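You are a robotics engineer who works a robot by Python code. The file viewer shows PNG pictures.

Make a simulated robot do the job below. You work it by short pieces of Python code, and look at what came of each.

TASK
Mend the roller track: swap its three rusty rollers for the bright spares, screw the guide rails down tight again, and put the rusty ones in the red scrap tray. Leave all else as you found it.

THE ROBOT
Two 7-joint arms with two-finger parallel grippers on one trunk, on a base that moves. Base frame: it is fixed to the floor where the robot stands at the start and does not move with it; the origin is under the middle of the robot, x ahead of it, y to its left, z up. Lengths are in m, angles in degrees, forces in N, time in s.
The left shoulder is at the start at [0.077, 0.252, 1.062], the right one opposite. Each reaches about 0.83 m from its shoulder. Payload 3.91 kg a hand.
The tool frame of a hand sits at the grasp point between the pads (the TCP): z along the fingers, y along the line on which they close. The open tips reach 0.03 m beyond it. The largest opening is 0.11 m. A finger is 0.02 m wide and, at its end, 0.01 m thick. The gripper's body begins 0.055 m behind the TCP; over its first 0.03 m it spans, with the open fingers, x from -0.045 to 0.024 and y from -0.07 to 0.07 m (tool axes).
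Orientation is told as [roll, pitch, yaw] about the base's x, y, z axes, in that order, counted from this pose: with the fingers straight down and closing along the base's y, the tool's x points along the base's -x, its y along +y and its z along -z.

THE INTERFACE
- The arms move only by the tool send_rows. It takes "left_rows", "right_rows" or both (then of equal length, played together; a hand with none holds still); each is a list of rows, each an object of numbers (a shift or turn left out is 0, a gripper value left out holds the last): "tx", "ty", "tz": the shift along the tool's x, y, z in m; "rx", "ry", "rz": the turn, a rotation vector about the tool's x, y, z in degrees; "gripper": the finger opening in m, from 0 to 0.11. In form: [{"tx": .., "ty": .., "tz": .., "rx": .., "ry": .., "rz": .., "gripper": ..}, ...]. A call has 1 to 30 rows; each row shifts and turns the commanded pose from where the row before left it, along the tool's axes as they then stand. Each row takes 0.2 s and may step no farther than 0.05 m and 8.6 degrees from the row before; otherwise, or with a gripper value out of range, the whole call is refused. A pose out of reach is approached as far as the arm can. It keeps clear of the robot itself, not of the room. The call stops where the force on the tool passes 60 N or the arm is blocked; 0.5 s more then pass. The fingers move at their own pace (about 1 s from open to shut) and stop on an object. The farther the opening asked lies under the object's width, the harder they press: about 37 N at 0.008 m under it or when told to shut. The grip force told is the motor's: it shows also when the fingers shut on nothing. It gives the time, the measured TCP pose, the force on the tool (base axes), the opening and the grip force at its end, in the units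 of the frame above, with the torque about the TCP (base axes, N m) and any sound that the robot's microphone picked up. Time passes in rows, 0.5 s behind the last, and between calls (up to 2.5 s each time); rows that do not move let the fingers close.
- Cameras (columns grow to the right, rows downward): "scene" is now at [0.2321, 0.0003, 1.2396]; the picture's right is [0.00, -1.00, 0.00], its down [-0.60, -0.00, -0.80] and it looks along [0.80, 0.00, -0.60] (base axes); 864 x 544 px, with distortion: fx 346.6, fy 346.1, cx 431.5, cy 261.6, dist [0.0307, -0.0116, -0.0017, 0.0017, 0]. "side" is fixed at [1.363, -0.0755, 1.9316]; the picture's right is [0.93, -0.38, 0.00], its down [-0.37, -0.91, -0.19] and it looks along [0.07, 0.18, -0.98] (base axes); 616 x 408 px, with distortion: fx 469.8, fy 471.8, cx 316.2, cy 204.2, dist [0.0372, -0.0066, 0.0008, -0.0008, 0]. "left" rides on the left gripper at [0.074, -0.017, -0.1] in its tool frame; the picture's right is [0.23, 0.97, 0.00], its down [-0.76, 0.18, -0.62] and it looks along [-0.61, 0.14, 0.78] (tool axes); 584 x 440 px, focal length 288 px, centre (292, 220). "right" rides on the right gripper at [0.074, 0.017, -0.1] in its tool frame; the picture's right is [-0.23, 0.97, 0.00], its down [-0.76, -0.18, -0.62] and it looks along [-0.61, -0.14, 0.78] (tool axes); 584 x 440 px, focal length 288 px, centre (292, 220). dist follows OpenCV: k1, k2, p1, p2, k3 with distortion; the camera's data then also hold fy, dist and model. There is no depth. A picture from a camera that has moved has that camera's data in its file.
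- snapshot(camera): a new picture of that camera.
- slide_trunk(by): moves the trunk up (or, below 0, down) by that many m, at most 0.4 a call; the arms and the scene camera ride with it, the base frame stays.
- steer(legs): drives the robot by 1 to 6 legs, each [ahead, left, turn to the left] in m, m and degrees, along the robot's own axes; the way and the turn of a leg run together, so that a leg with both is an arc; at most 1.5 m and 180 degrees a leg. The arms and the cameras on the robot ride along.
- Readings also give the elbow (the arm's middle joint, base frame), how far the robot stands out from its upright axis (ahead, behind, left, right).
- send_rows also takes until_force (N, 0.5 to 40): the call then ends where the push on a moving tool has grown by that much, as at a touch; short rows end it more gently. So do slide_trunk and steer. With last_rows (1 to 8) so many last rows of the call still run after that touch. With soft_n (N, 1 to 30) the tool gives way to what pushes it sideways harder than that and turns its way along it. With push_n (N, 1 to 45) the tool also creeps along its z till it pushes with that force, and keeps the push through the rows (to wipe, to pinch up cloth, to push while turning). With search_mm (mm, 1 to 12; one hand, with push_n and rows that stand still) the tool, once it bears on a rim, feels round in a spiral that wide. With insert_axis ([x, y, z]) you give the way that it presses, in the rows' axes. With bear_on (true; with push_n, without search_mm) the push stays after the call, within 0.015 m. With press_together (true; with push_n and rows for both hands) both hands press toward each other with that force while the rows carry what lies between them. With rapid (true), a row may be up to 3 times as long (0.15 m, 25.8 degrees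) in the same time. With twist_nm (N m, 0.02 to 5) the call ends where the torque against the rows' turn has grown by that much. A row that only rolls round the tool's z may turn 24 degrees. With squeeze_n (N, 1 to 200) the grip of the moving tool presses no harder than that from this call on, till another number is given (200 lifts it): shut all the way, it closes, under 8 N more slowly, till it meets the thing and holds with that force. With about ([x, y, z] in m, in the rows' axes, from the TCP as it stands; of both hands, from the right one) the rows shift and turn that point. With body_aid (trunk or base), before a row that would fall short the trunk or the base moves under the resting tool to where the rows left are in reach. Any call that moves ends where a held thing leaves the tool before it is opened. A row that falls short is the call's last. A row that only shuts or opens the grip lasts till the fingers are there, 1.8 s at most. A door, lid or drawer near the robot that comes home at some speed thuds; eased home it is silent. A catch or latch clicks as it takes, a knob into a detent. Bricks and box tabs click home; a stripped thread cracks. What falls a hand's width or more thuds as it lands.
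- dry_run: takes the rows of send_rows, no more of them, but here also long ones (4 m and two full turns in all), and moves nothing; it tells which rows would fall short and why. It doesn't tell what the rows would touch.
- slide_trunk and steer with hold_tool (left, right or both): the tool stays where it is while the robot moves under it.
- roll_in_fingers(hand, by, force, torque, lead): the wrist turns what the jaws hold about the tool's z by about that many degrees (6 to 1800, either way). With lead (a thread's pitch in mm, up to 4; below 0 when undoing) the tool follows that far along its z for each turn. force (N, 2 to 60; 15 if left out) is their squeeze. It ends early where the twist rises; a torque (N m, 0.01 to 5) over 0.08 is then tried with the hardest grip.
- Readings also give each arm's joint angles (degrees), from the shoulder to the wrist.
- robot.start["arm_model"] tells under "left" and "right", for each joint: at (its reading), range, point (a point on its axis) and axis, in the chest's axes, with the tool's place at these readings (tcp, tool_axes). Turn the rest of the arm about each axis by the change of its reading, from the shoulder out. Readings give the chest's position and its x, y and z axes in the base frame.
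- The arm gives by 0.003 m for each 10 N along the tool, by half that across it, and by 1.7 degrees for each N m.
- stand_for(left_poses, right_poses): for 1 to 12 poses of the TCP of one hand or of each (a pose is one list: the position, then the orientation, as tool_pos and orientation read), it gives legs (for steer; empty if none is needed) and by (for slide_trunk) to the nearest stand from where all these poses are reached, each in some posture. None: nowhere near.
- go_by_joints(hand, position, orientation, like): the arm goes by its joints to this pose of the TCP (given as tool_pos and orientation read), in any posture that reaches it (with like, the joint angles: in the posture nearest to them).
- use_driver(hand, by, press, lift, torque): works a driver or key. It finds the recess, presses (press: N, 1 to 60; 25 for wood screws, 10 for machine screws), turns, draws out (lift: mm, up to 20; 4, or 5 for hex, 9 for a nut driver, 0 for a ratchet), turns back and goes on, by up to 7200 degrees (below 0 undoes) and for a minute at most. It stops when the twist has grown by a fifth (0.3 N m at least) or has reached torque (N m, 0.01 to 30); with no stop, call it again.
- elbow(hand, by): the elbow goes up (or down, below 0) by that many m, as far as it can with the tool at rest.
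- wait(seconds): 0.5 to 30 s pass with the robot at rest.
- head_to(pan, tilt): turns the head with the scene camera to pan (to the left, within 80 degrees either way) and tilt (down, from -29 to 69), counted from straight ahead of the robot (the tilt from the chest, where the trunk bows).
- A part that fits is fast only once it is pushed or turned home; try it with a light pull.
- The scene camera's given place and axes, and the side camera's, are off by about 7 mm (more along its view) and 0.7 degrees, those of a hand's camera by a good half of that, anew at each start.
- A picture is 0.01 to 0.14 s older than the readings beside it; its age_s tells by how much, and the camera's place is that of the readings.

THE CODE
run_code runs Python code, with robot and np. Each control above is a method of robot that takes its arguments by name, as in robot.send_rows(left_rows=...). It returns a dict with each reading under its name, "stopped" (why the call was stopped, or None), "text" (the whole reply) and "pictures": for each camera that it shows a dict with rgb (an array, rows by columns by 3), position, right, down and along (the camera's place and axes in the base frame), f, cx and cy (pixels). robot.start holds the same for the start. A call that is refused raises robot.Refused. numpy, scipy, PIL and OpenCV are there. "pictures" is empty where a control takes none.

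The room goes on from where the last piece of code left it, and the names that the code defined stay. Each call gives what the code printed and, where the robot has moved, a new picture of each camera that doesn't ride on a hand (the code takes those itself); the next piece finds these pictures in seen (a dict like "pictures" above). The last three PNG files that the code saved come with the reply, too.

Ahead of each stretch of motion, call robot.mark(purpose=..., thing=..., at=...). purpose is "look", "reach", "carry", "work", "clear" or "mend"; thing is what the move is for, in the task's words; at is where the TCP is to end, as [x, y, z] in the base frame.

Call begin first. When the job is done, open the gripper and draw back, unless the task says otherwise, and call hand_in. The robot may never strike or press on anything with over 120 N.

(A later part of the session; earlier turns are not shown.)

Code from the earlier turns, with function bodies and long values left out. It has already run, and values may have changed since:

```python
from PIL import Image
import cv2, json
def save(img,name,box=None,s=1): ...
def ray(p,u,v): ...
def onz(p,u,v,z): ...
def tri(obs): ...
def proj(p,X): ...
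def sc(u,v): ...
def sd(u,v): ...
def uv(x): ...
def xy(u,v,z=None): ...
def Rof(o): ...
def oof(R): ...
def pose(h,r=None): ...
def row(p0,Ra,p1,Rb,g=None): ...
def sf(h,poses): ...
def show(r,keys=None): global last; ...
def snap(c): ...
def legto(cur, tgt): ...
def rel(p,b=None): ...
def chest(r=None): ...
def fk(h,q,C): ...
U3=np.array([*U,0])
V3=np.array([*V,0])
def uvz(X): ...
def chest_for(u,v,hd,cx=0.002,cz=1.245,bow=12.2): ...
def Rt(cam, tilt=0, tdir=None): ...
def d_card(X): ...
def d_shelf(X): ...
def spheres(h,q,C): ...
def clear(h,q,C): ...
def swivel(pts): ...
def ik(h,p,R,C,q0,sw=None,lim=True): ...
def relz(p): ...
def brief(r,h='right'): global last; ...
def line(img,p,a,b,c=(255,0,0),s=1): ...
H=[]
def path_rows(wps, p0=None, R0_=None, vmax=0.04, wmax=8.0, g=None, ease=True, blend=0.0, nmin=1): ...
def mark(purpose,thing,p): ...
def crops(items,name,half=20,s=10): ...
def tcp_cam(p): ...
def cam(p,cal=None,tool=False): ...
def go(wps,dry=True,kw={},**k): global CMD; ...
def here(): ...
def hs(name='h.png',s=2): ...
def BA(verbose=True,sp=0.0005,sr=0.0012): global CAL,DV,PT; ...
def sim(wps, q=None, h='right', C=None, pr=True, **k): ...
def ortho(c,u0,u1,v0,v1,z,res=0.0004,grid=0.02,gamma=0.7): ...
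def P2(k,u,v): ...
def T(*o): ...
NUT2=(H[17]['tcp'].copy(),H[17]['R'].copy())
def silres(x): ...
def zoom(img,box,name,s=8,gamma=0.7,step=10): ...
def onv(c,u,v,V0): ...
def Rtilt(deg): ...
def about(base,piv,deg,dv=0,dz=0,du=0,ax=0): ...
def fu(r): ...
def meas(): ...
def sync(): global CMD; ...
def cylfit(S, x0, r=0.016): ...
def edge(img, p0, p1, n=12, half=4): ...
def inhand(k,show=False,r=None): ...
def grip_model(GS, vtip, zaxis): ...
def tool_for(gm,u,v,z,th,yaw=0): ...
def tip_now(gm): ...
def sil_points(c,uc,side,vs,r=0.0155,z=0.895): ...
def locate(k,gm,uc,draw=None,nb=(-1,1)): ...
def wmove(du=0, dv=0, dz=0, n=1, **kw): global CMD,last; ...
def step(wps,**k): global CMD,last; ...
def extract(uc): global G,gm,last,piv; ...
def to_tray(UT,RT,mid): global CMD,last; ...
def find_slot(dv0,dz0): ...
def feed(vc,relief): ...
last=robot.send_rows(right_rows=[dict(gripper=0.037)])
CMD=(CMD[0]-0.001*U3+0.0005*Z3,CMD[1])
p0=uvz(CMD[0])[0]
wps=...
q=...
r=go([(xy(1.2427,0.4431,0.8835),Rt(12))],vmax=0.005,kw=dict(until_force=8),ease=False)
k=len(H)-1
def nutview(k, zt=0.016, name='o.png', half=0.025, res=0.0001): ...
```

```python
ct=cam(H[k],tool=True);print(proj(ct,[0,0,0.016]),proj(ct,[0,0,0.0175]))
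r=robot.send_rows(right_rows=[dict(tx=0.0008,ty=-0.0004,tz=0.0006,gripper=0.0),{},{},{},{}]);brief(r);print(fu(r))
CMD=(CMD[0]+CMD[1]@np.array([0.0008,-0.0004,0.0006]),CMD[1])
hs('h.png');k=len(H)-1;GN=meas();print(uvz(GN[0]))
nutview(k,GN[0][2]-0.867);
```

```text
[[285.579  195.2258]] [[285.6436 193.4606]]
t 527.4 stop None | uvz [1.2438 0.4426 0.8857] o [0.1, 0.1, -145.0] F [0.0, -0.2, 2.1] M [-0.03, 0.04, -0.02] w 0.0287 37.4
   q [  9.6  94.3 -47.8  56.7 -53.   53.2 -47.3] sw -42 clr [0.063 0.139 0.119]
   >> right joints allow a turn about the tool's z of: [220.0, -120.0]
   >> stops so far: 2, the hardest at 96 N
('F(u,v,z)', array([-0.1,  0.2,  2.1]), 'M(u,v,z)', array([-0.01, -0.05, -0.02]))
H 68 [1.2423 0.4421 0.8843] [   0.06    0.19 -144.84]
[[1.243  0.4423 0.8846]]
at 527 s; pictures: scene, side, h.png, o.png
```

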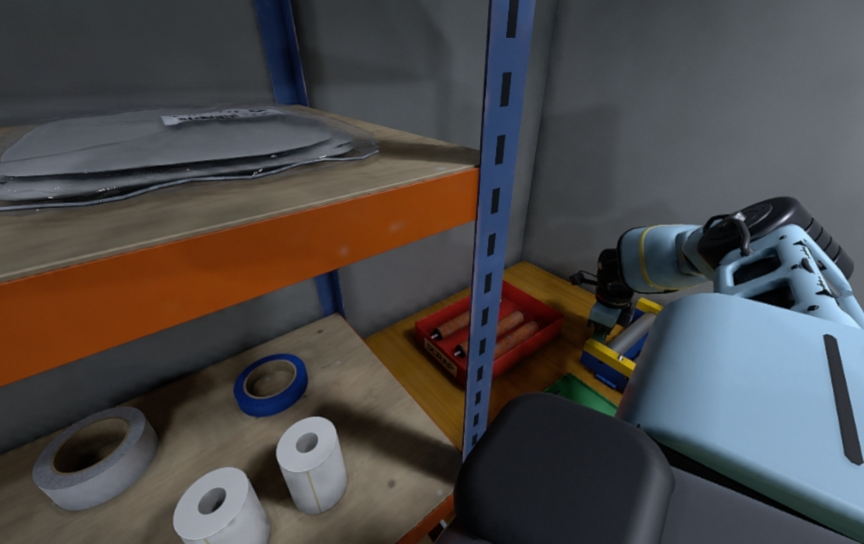

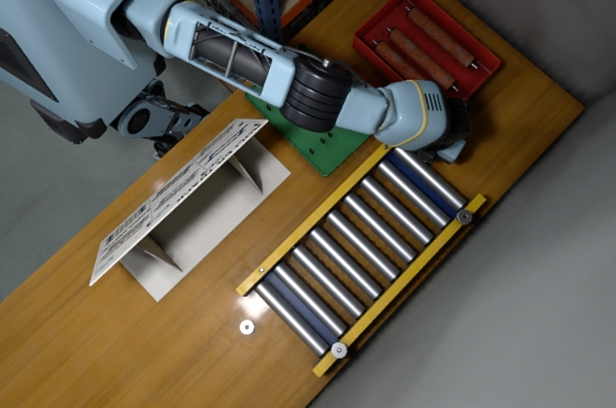

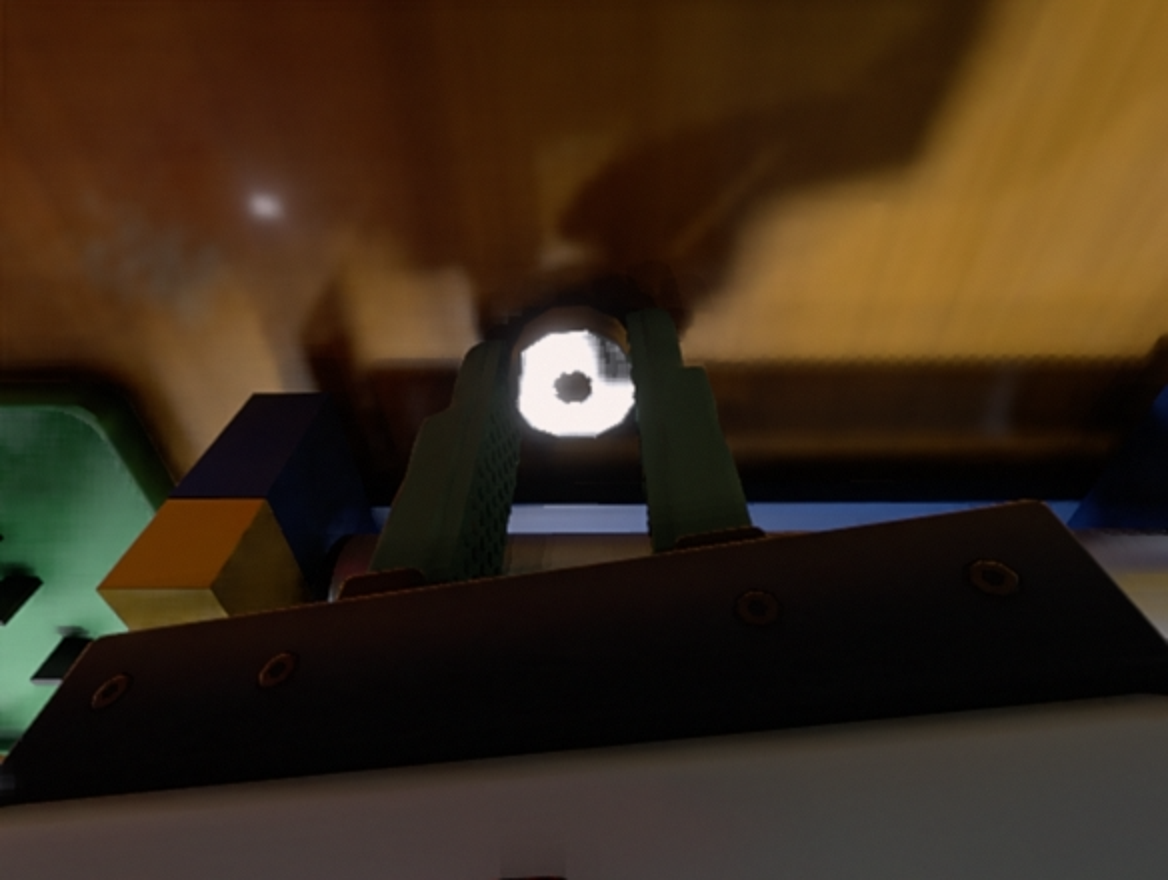

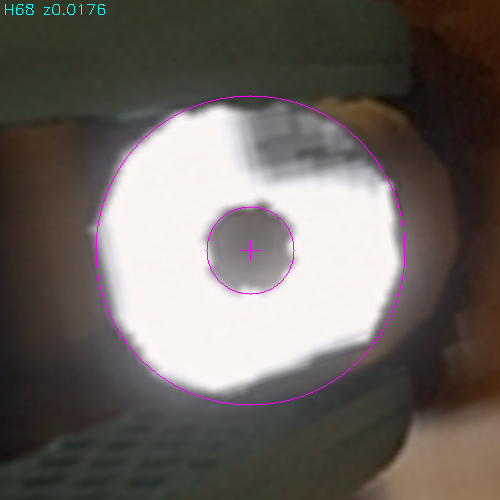

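```python
sync()
FL=np.array([1.1705,0.373])
mark('carry','rail nut',xy(*FL,0.962))
r=go([(xy(1.243,0.4423,0.93),Rt(12)),(xy(1.235,0.435,0.985),Rt(40)),(xy(1.19,0.39,1.015),Rt(100)),(xy(*FL,1.010),Rt(135))],vmax=0.025,wmax=8,blend=0.7)
hs('h.png');k=len(H)-1;print(uvz(meas()[0]))
Image.fromarray(np.hstack([ortho(cam(H[k]),1.15,1.19,0.353,0.393,z,res=0.00008,grid=0.005) for z in (0.9306,0.920)]+[nutview(k,0.0176,None)]) if False else np.hstack([ortho(cam(H[k]),1.15,1.19,0.353,0.393,z,res=0.00008,grid=0.005) for z in (0.9306,0.920)])).save('o.png')
nutview(k,0.0176,'n.png');
```

```text
synced [1.243  0.4423 0.8846] [   0.08    0.15 -144.92]
t 531.8 stop None | uvz [1.1704 0.3738 1.01  ] o [-0.2, 0.2, -21.9] F [-0.2, 0.2, -1.0] M [-0.02, -0.03, 0.0] w 0.0287 36.8
   q [  41.1  122.6  -75.5   95.6  -58.1   51.1 -156.8] sw -41 clr [0.139 0.147 0.194]
   >> right joints allow a turn about the tool's z of: [360.0, -20.0]
   >> stops so far: 2, the hardest at 96 N
H 69 [1.1712 0.3737 1.0083] [ -0.08   0.29 -21.93]
[[1.1708 0.3738 1.0087]]
at 532 s; pictures: scene, side, h.png, o.png, n.png
```

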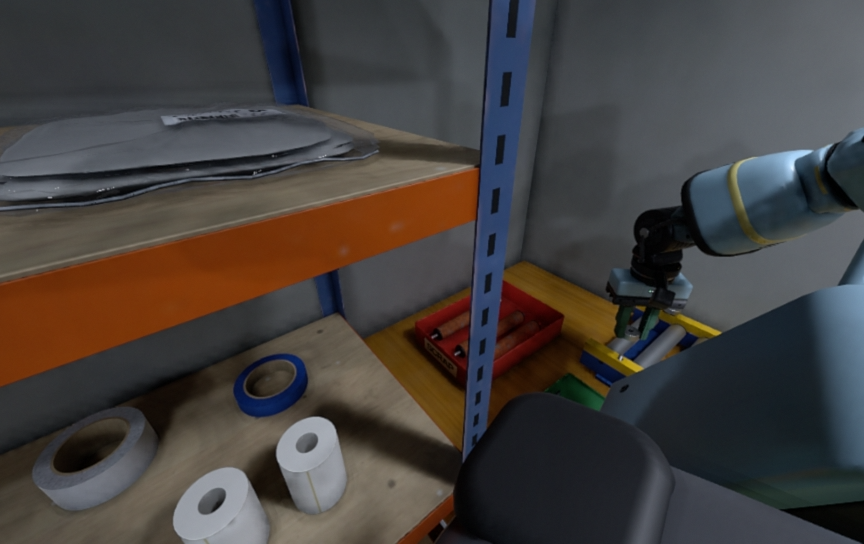

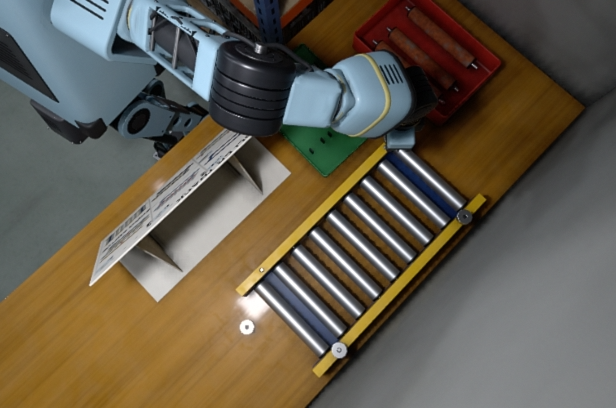

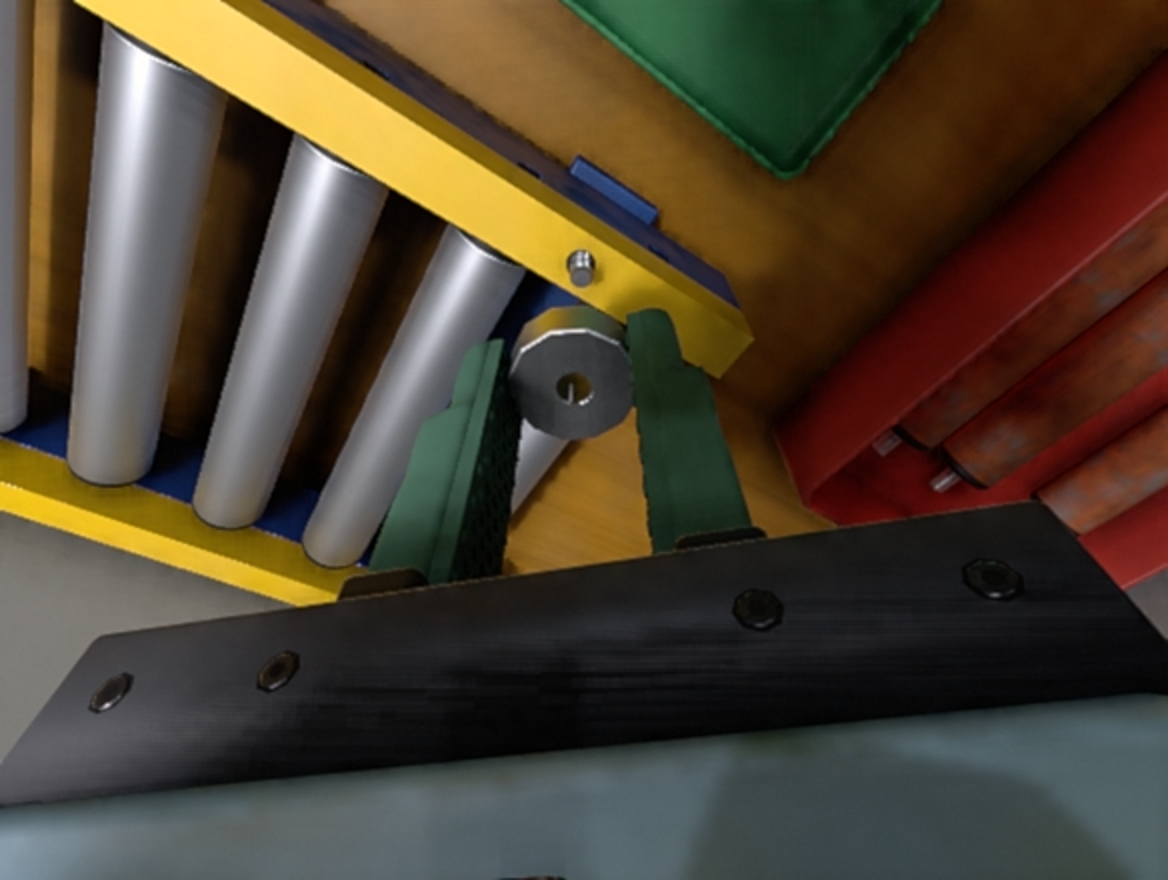

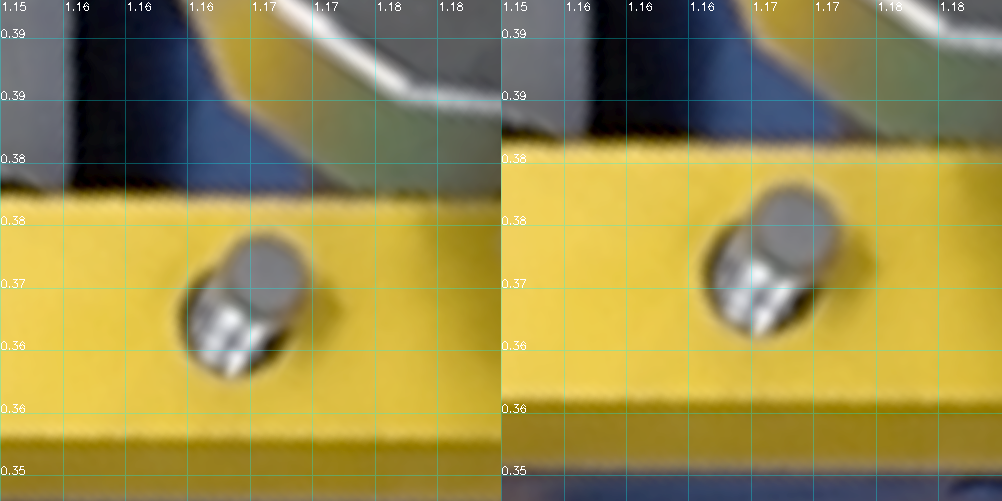

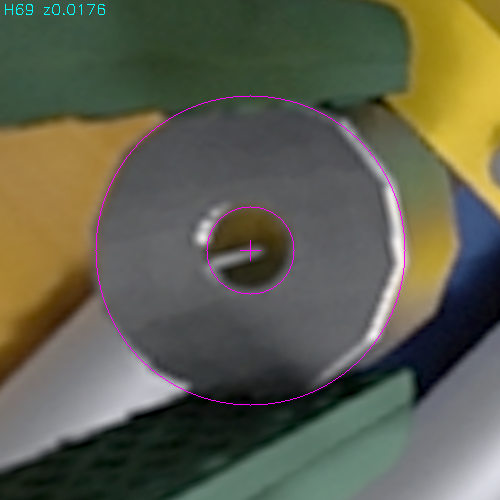

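```python
TG=uvz(meas()[0])[0]+[0,-0.0024,0]
print(TG)
r=wmove(dv=-0.0024,dz=-0.034,n=4)
m=uvz(meas()[0])[0];print(m,TG[:2]-m[:2])
hs('h.png');k=len(H)-1
Image.fromarray(ortho(cam(H[k]),1.10,1.24,0.33,0.42,0.920,res=0.0002,grid=0.01)).save('o.png')
```

```text
[1.1708 0.3714 1.0087]
t 533.5 ok ('F(u,v,z)', array([ 0.7,  1.2, -1.4]), 'M(u,v,z)', array([ 0.01,  0.  , -0.02])) (array([1.1726, 0.3726, 0.9756]), np.float64(0.26), np.float64(45.12)) []
[1.1726 0.3726 0.9756] [-0.0019 -0.0012]
H 70 [1.1726 0.3724 0.9757] [ -0.21   0.31 -21.86]
at 534 s; pictures: scene, side, h.png, o.png
```

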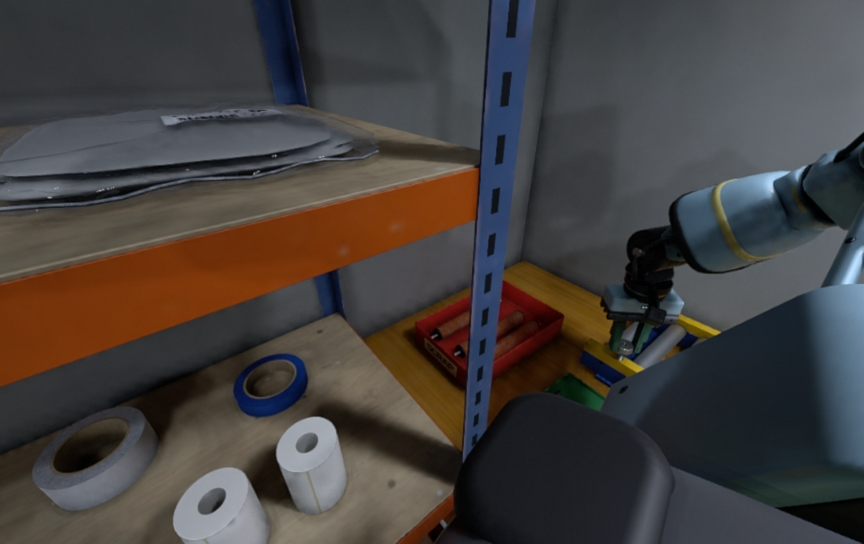

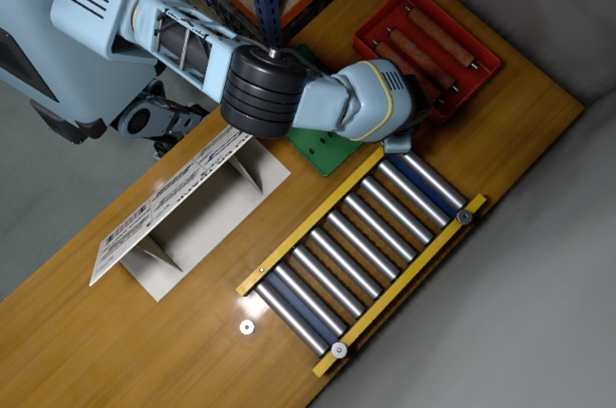

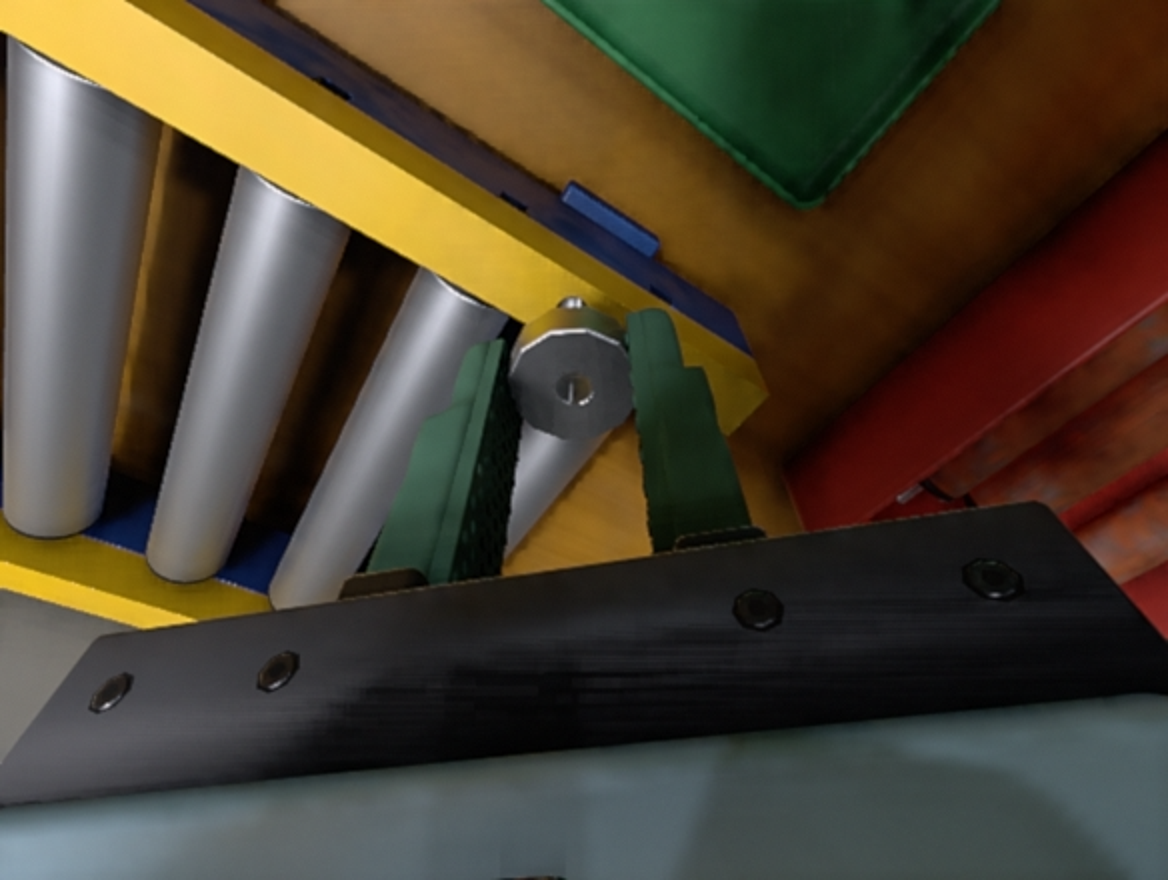

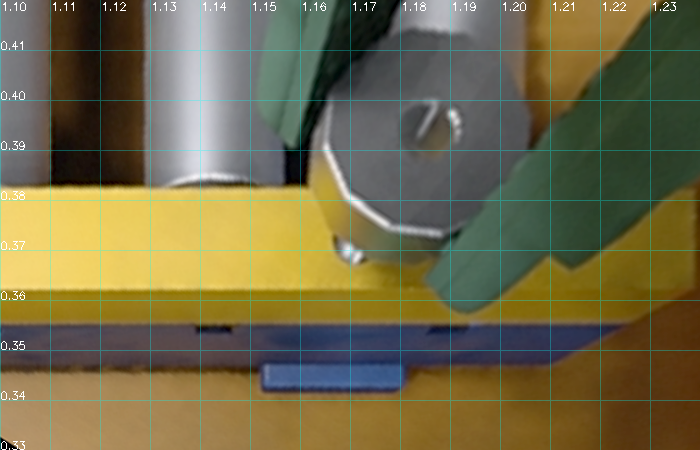

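```python
r=wmove(du=-0.0015,dv=-0.0003,dz=-0.005,n=1)
r=wmove(dz=-0.012,n=6,until_force=4)
print(r['stopped']);print(uvz(meas()[0]),oof(meas()[1]))
hs('h.png');k=len(H)-1
Image.fromarray(ortho(cam(H[k]),1.10,1.24,0.33,0.42,0.920,res=0.0002,grid=0.01)).save('o.png')
```

```text
t 534.2 ok ('F(u,v,z)', array([-0.5,  0.1, -0.4]), 'M(u,v,z)', array([ 0.01, -0.01, -0.01])) (array([1.1717, 0.3717, 0.9705]), np.float64(0.19), np.float64(45.07)) []
t 535.8 stopped ('F(u,v,z)', array([-0.3, -0.1,  0.4]), 'M(u,v,z)', array([0.09, 0.03, 0.04])) (array([1.1712, 0.3722, 0.9616]), np.float64(0.27), np.float64(45.13)) []
stopped in row 6 (right hand): the force on the tool changed by as much as was asked; the commanded pose now lies on the row's line, as far along as the tool got
[[1.1712 0.3722 0.9616]] [np.float64(-0.08340304168556296), np.float64(0.2747761169003718), np.float64(-21.865579703384718)]
H 71 [1.1719 0.3731 0.962 ] [ -0.07   0.35 -21.83]
at 536 s; pictures: scene, side, h.png, o.png
```

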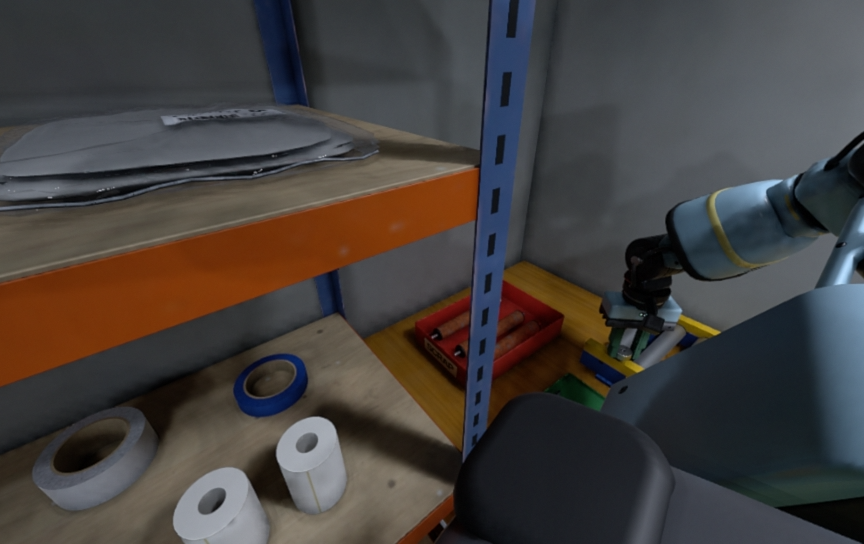

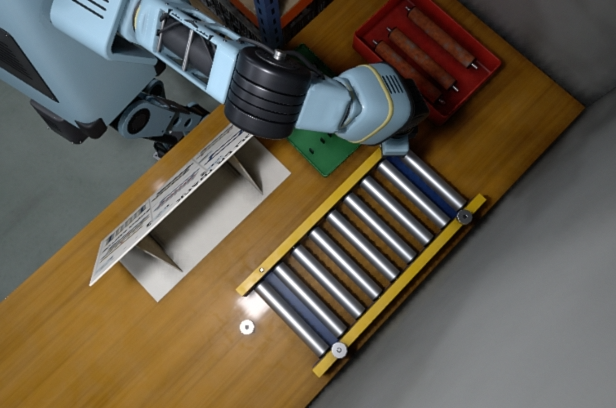

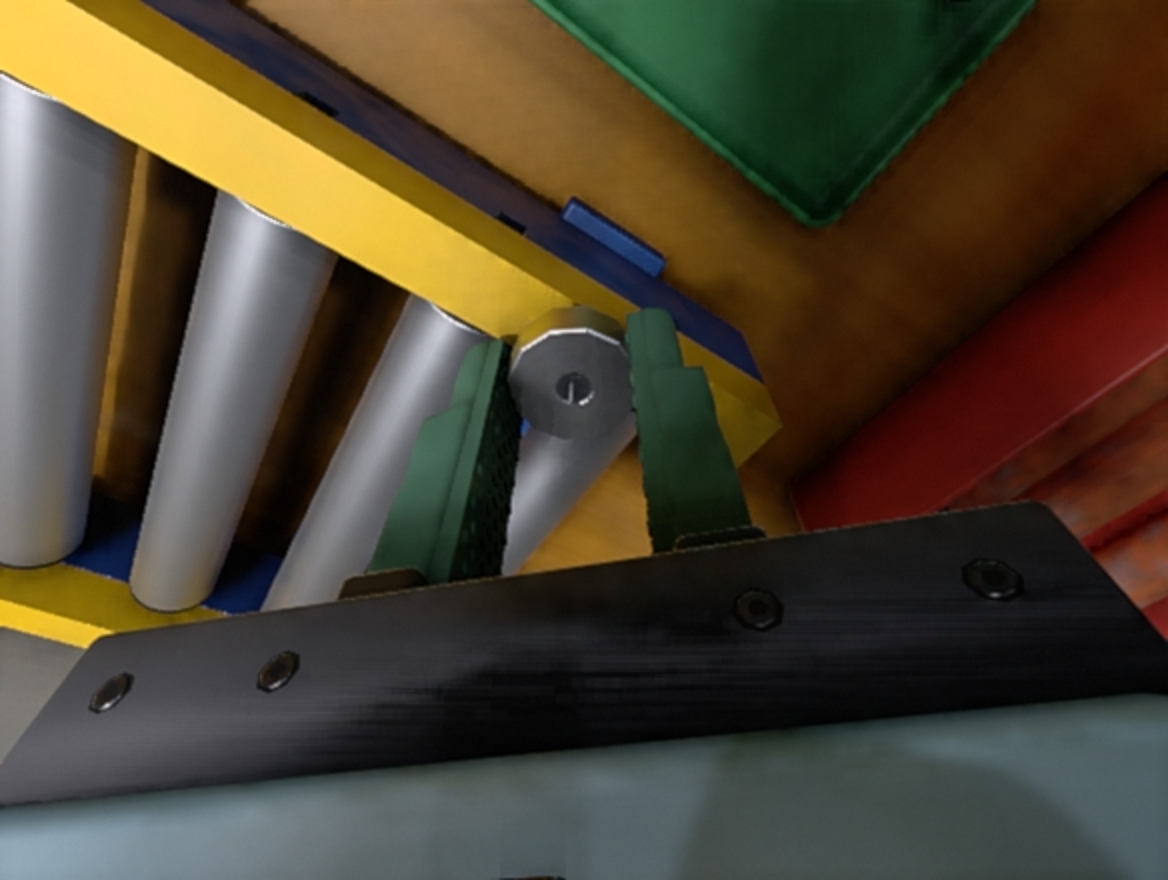

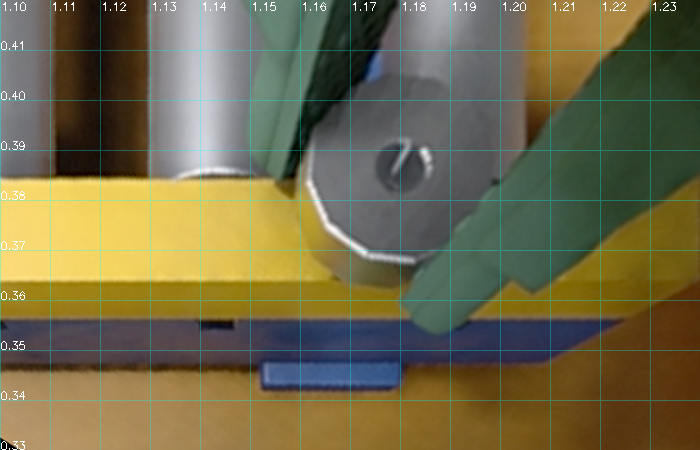

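```python
mark('work','rail nut',xy(*FL,0.9555))
r=wmove(dz=-0.0008,n=1)
r=robot.roll_in_fingers(hand='right',by=1800,force=15,torque=0.08,lead=1.25);brief(r);print(fu(r))
sync();hs('h.png');k=len(H)-1
nutview(k,0.0176,'n.png');
```

```text
t 536.2 ok ('F(u,v,z)', array([-0.1, -2.6,  3. ]), 'M(u,v,z)', array([ 0.09, -0.04,  0.02])) (array([1.1712, 0.3722, 0.9616]), np.float64(0.34), np.float64(45.13)) []
t 597.6 stop None | uvz [1.1712 0.3718 0.959 ] o [0.1, -1.0, 27.0] F [0.6, -0.4, 0.6] M [0.0, 0.05, -0.01] w 0.0454 0.1
   q [-21.5 130.  -63.7  94.3  25.6  31.3  93.4] sw 12 clr [0.16  0.095 0.191]
   >> stops so far: 2, the hardest at 96 N
   >> fingers rolled: 1210.0
   >> strokes: 7
('F(u,v,z)', array([0.4, 0.6, 0.6]), 'M(u,v,z)', array([ 0.02, -0.05, -0.01]))
   synced [1.1717 0.3718 0.9582] [ 0.12 -1.   26.96]
H 72 [1.1721 0.3718 0.9584] [ 0.14 -1.   26.93]
at 598 s; pictures: scene, side, h.png, n.png
```

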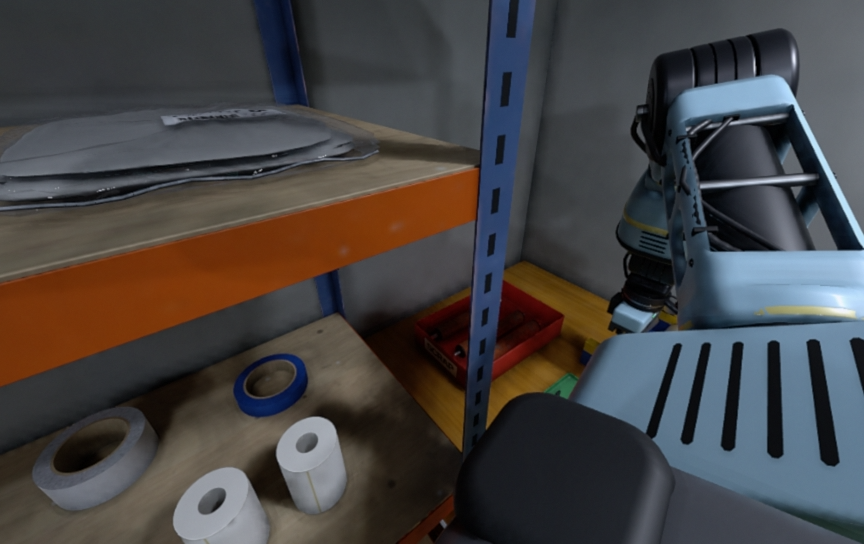

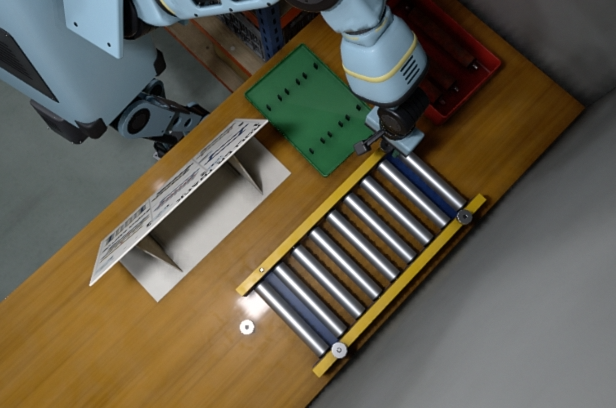

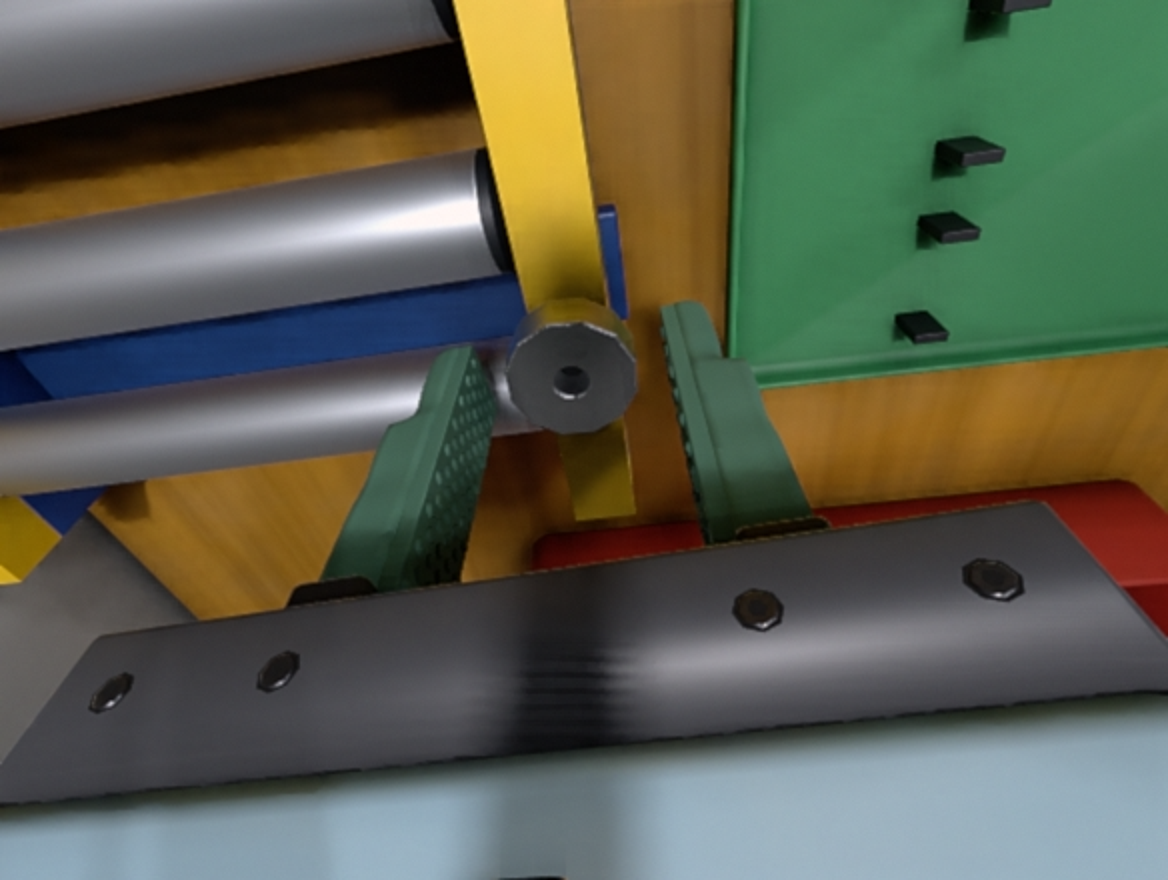

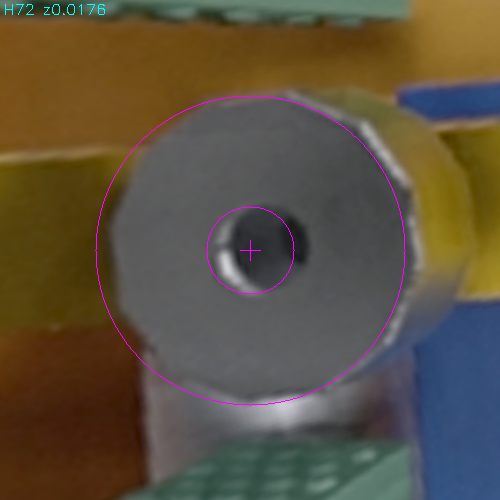

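```python
c0=np.degrees(np.arctan2(-CMD[1][:,0]@V3,CMD[1][:,0]@U3));print(c0)
P=xy(1.1712,0.3722,0.9570)
q=sim([(P,Rt(c)) for c in (-170,-90,0,60,125)])
R_=Rt(c0+7)
rows=[row(CMD[0],CMD[1],P,R_,None)]+[dict(rz=-21.0)]*14
print(rows[0],robot.dry_run(right_rows=rows)['text'])
```

```text
-176.03633503197375
  sim [1.171 0.372 0.957] [-22. 130. -63.  94.  23.  31.  90.] sw 12 clr [0.161 0.096 0.192] worst [0.161 0.096 0.192] margin 17
  sim [1.171 0.372 0.957] [ -4. 125. -65.  94.  -9.  30.  34.] sw -5 clr [0.151 0.126 0.159] worst [0.151 0.096 0.159] margin 17
  sim [1.171 0.372 0.957] [ 17. 120. -71.  94. -40.  35. -33.] sw -22 clr [0.139 0.145 0.19 ] worst [0.139 0.096 0.157] margin 17
  sim [1.171 0.372 0.957] [ 31. 118. -76.  94. -53.  41. -84.] sw -32 clr [0.13  0.147 0.201] worst [0.13  0.096 0.157] margin 17
  sim [1.171 0.372 0.957] [  44.  117.  -81.   94.  -62.   46. -145.] sw -41 clr [0.123 0.147 0.199] worst [0.123 0.096 0.157] margin 17
{'tx': 0.00052715841233934, 'ty': -0.0003650460940139497, 'tz': 0.0012208037128911566, 'rx': 0.06035396237571199, 'ry': 1.0051392955035428, 'rz': -6.998760506113864} every row is in reach
at 598 s; pictures: scene, side
```

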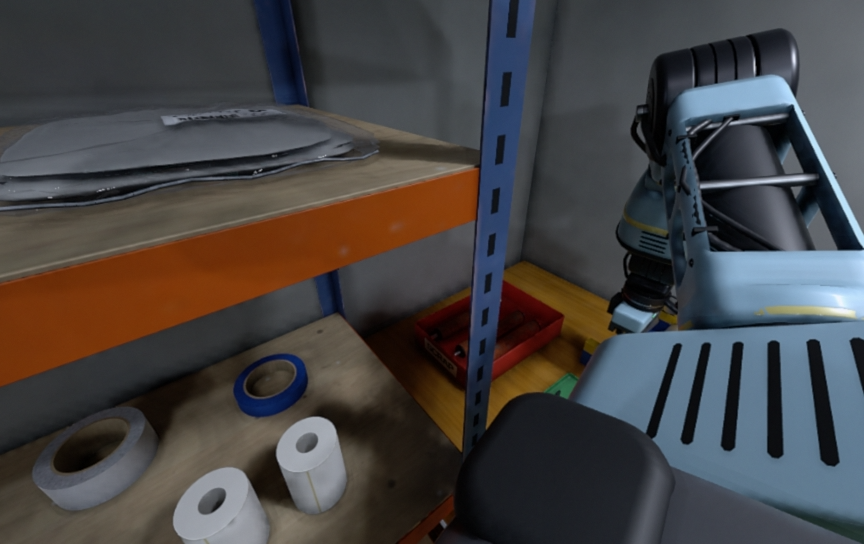

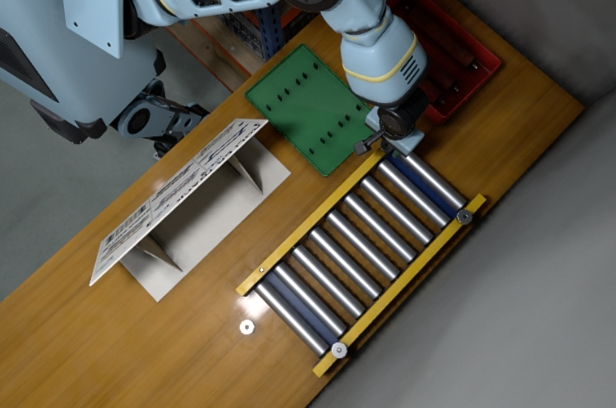

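```python
rows=[row(CMD[0],CMD[1],P,R_,0.052)]+[dict(rz=-15.0)]*18+[dict(rz=-8.0)]
r=robot.send_rows(right_rows=rows);brief(r)
CMD=(P,Rt(c0+285))
hs('h.png');k=len(H)-1;print(uvz(meas()[0]))
nutview(k,meas()[0][2]-0.9397,'n.png');
```

```text
t 602.2 stop None | uvz [1.1729 0.3711 0.9567] o [-0.1, 0.0, -48.0] F [0.2, 0.3, 0.4] M [0.0, 0.03, 0.0] w 0.0523 0.1
   q [  40.3  116.9  -79.6   94.   -60.3   44.9 -129.2] sw -39 clr [0.125 0.147 0.207]
   >> right joints allow a turn about the tool's z of: [360.0, -40.0]
   >> stops so far: 2, the hardest at 96 N
H 73 [1.1714 0.3737 0.9558] [ -0.06   0.04 -48.09]
[[1.1722 0.3724 0.9558]]
at 602 s; pictures: scene, side, h.png, n.png
```

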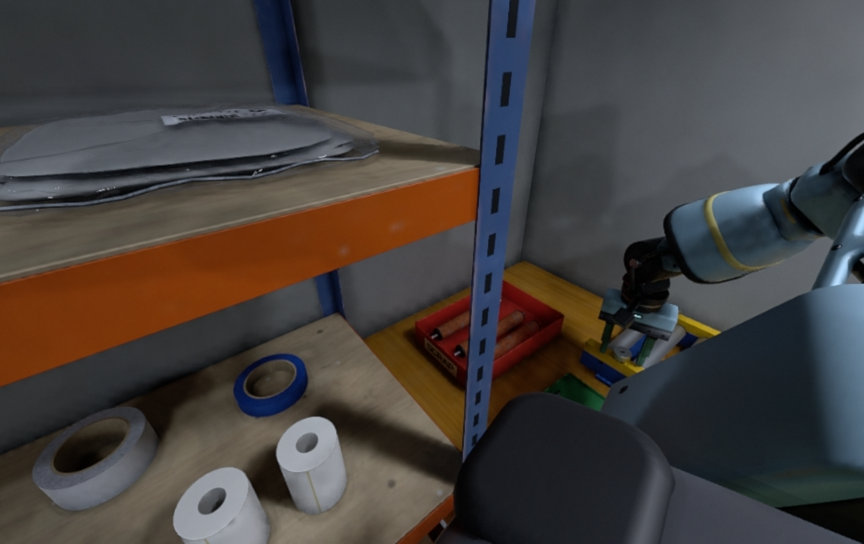

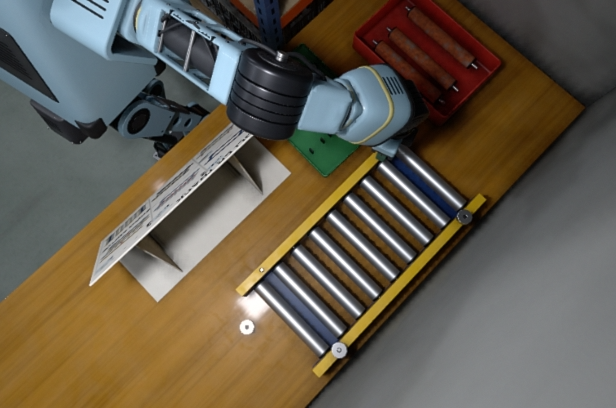

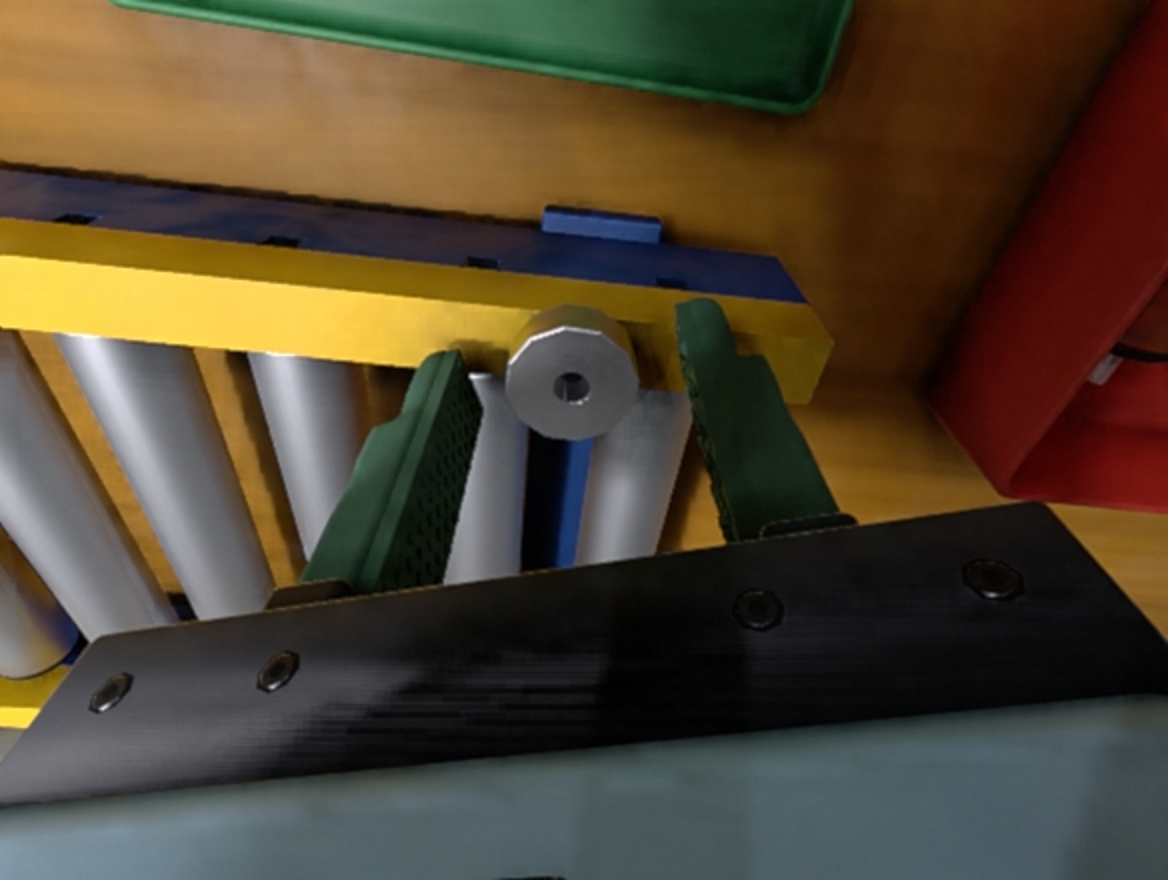

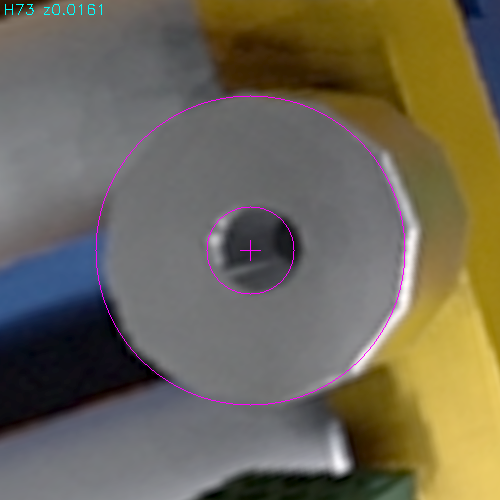

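```python
r=robot.roll_in_fingers(hand='right',by=1100,force=15,torque=0.5,lead=1.25);brief(r);print(fu(r));print(r['text'][-600:])
sync();hs('h.png');k=len(H)-1
nutview(k,meas()[0][2]-0.938,'n.png');
```

```text
t 652.5 stop it turns too hard, or the strokes slip, at about 0.46 N m | uvz [1.1721 0.3718 0.9559] o [-0.2, -0.3, 96.7] F [0.8, 0.8, -0.1] M [-0.02, -0.01, 0.0] w 0.0481 0.0
   q [ -7.3 125.2 -64.6  93.8  -3.6  29.5  46.2] sw -2 clr [0.153 0.121 0.167]
   >> stops so far: 2, the hardest at 96 N
   >> fingers rolled: 518.0
   >> strokes: 6
   >> stopped: it turns too hard, or the strokes slip, at about 0.46 N m
('F(u,v,z)', array([ 1. , -0.4, -0.1]), 'M(u,v,z)', array([-0.02,  0.  ,  0.  ]))
ht_moment: [-0.02, -0.01, 0.0]
right_width: 0.0481
right_finger_force: 0.0
right_joint angles: [-7.3, 125.2, -64.6, 93.8, -3.6, 29.5, 46.2]
right_elbow: [1.4933, 0.2875, 1.4002]
trunk travel left (down, up): [-0.495, 0.019]
robot x, y, heading: [1.104, 0.674, 35.7]
stands out: [0.281, 0.28, 0.439, 0.789]
chest position: [1.1072, 0.6749, 1.247]
chest axes: [[0.7961, 0.5698, -0.2041], [-0.582, 0.8132, 0.0], [0.1659, 0.1188, 0.979]]
head pan, tilt: [-50.0, 30.0]
stops so far: 2, the hardest at 96 N
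fingers rolled: 518.0
strokes: 6
stopped: it turns too hard, or the strokes slip, at about 0.46 N m
   synced [1.1718 0.3719 0.9549] [-0.15 -0.31 96.76]
H 74 [1.1716 0.3719 0.9549] [-0.1  -0.33 96.82]
at 653 s; pictures: scene, side, h.png, n.png
```

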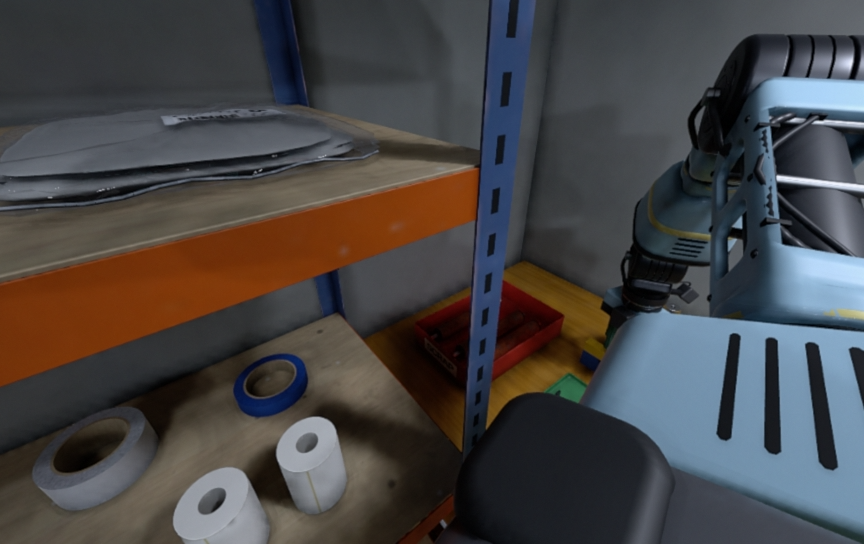

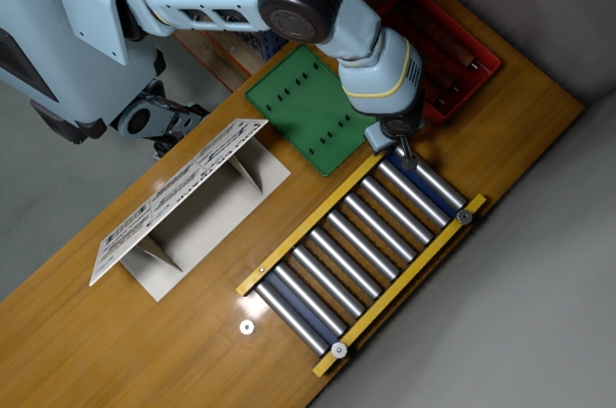

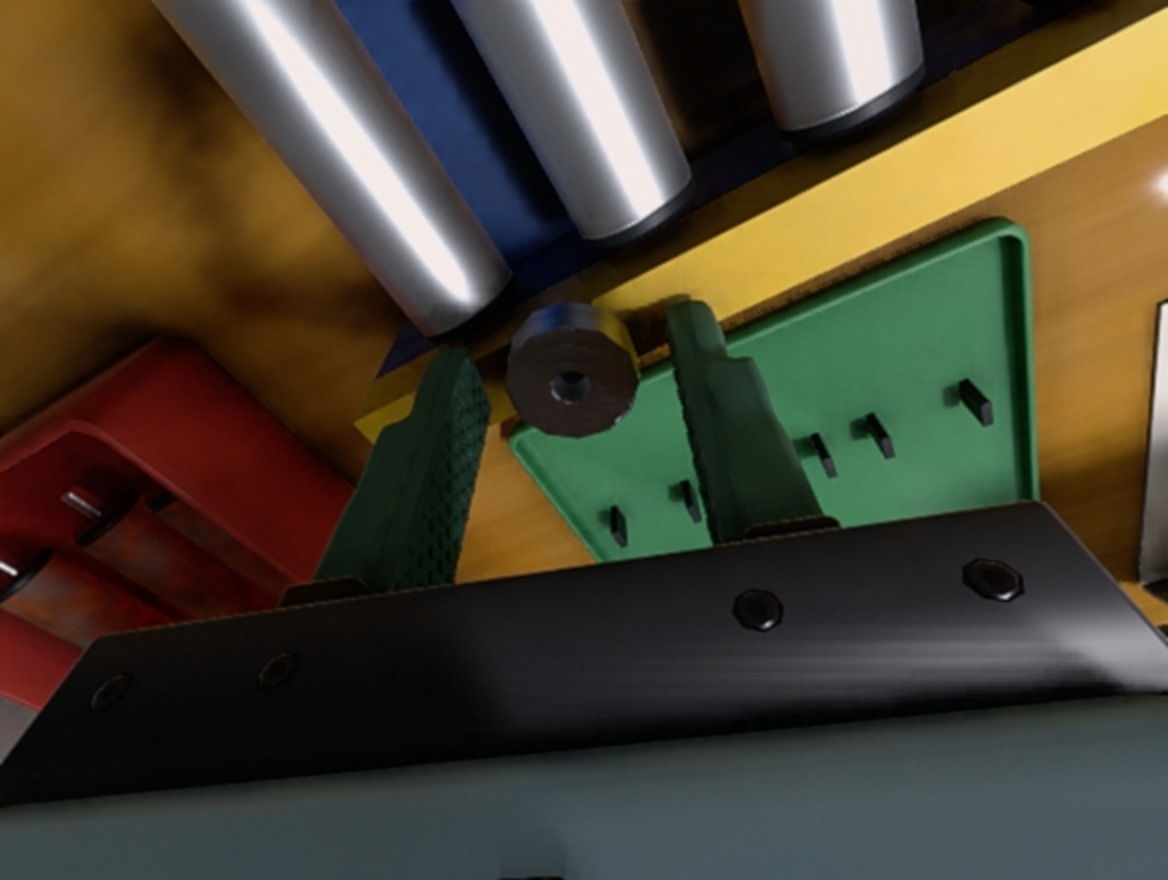

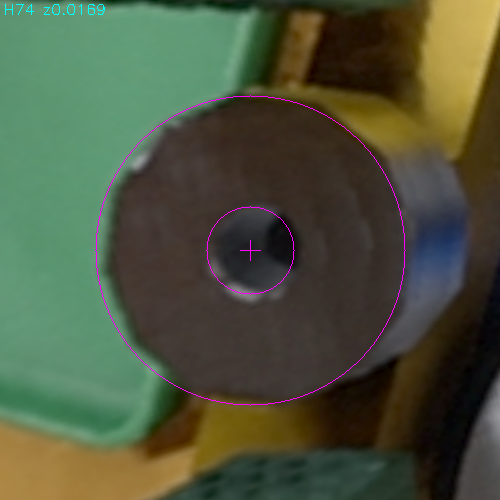

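```python
print(last['robot x, y, heading'] if 'robot x, y, heading' in last else [k for k in last])
q=sim([(xy(1.172,0.372,0.975),Rt(-100)),(xy(1.17,0.37,1.0),Rt(-30)),(xy(1.16,0.385,1.04),Rt(50))])
```

```text
[1.104, 0.674, 35.7]
  sim [1.172 0.372 0.975] [ -5. 127. -66.  95.  -6.  31.  42.] sw -3 clr [0.16  0.123 0.163] worst [0.156 0.122 0.163] margin 20
  sim [1.17 0.37 1.  ] [ 14. 127. -70.  96. -31.  37.  -9.] sw -18 clr [0.159 0.143 0.183] worst [0.156 0.122 0.158] margin 20
  sim [1.16  0.385 1.04 ] [ 37. 127. -74.  95. -50.  51. -79.] sw -37 clr [0.165 0.147 0.184] worst [0.156 0.122 0.158] margin 20
at 653 s; pictures: none, as the robot has not moved
```

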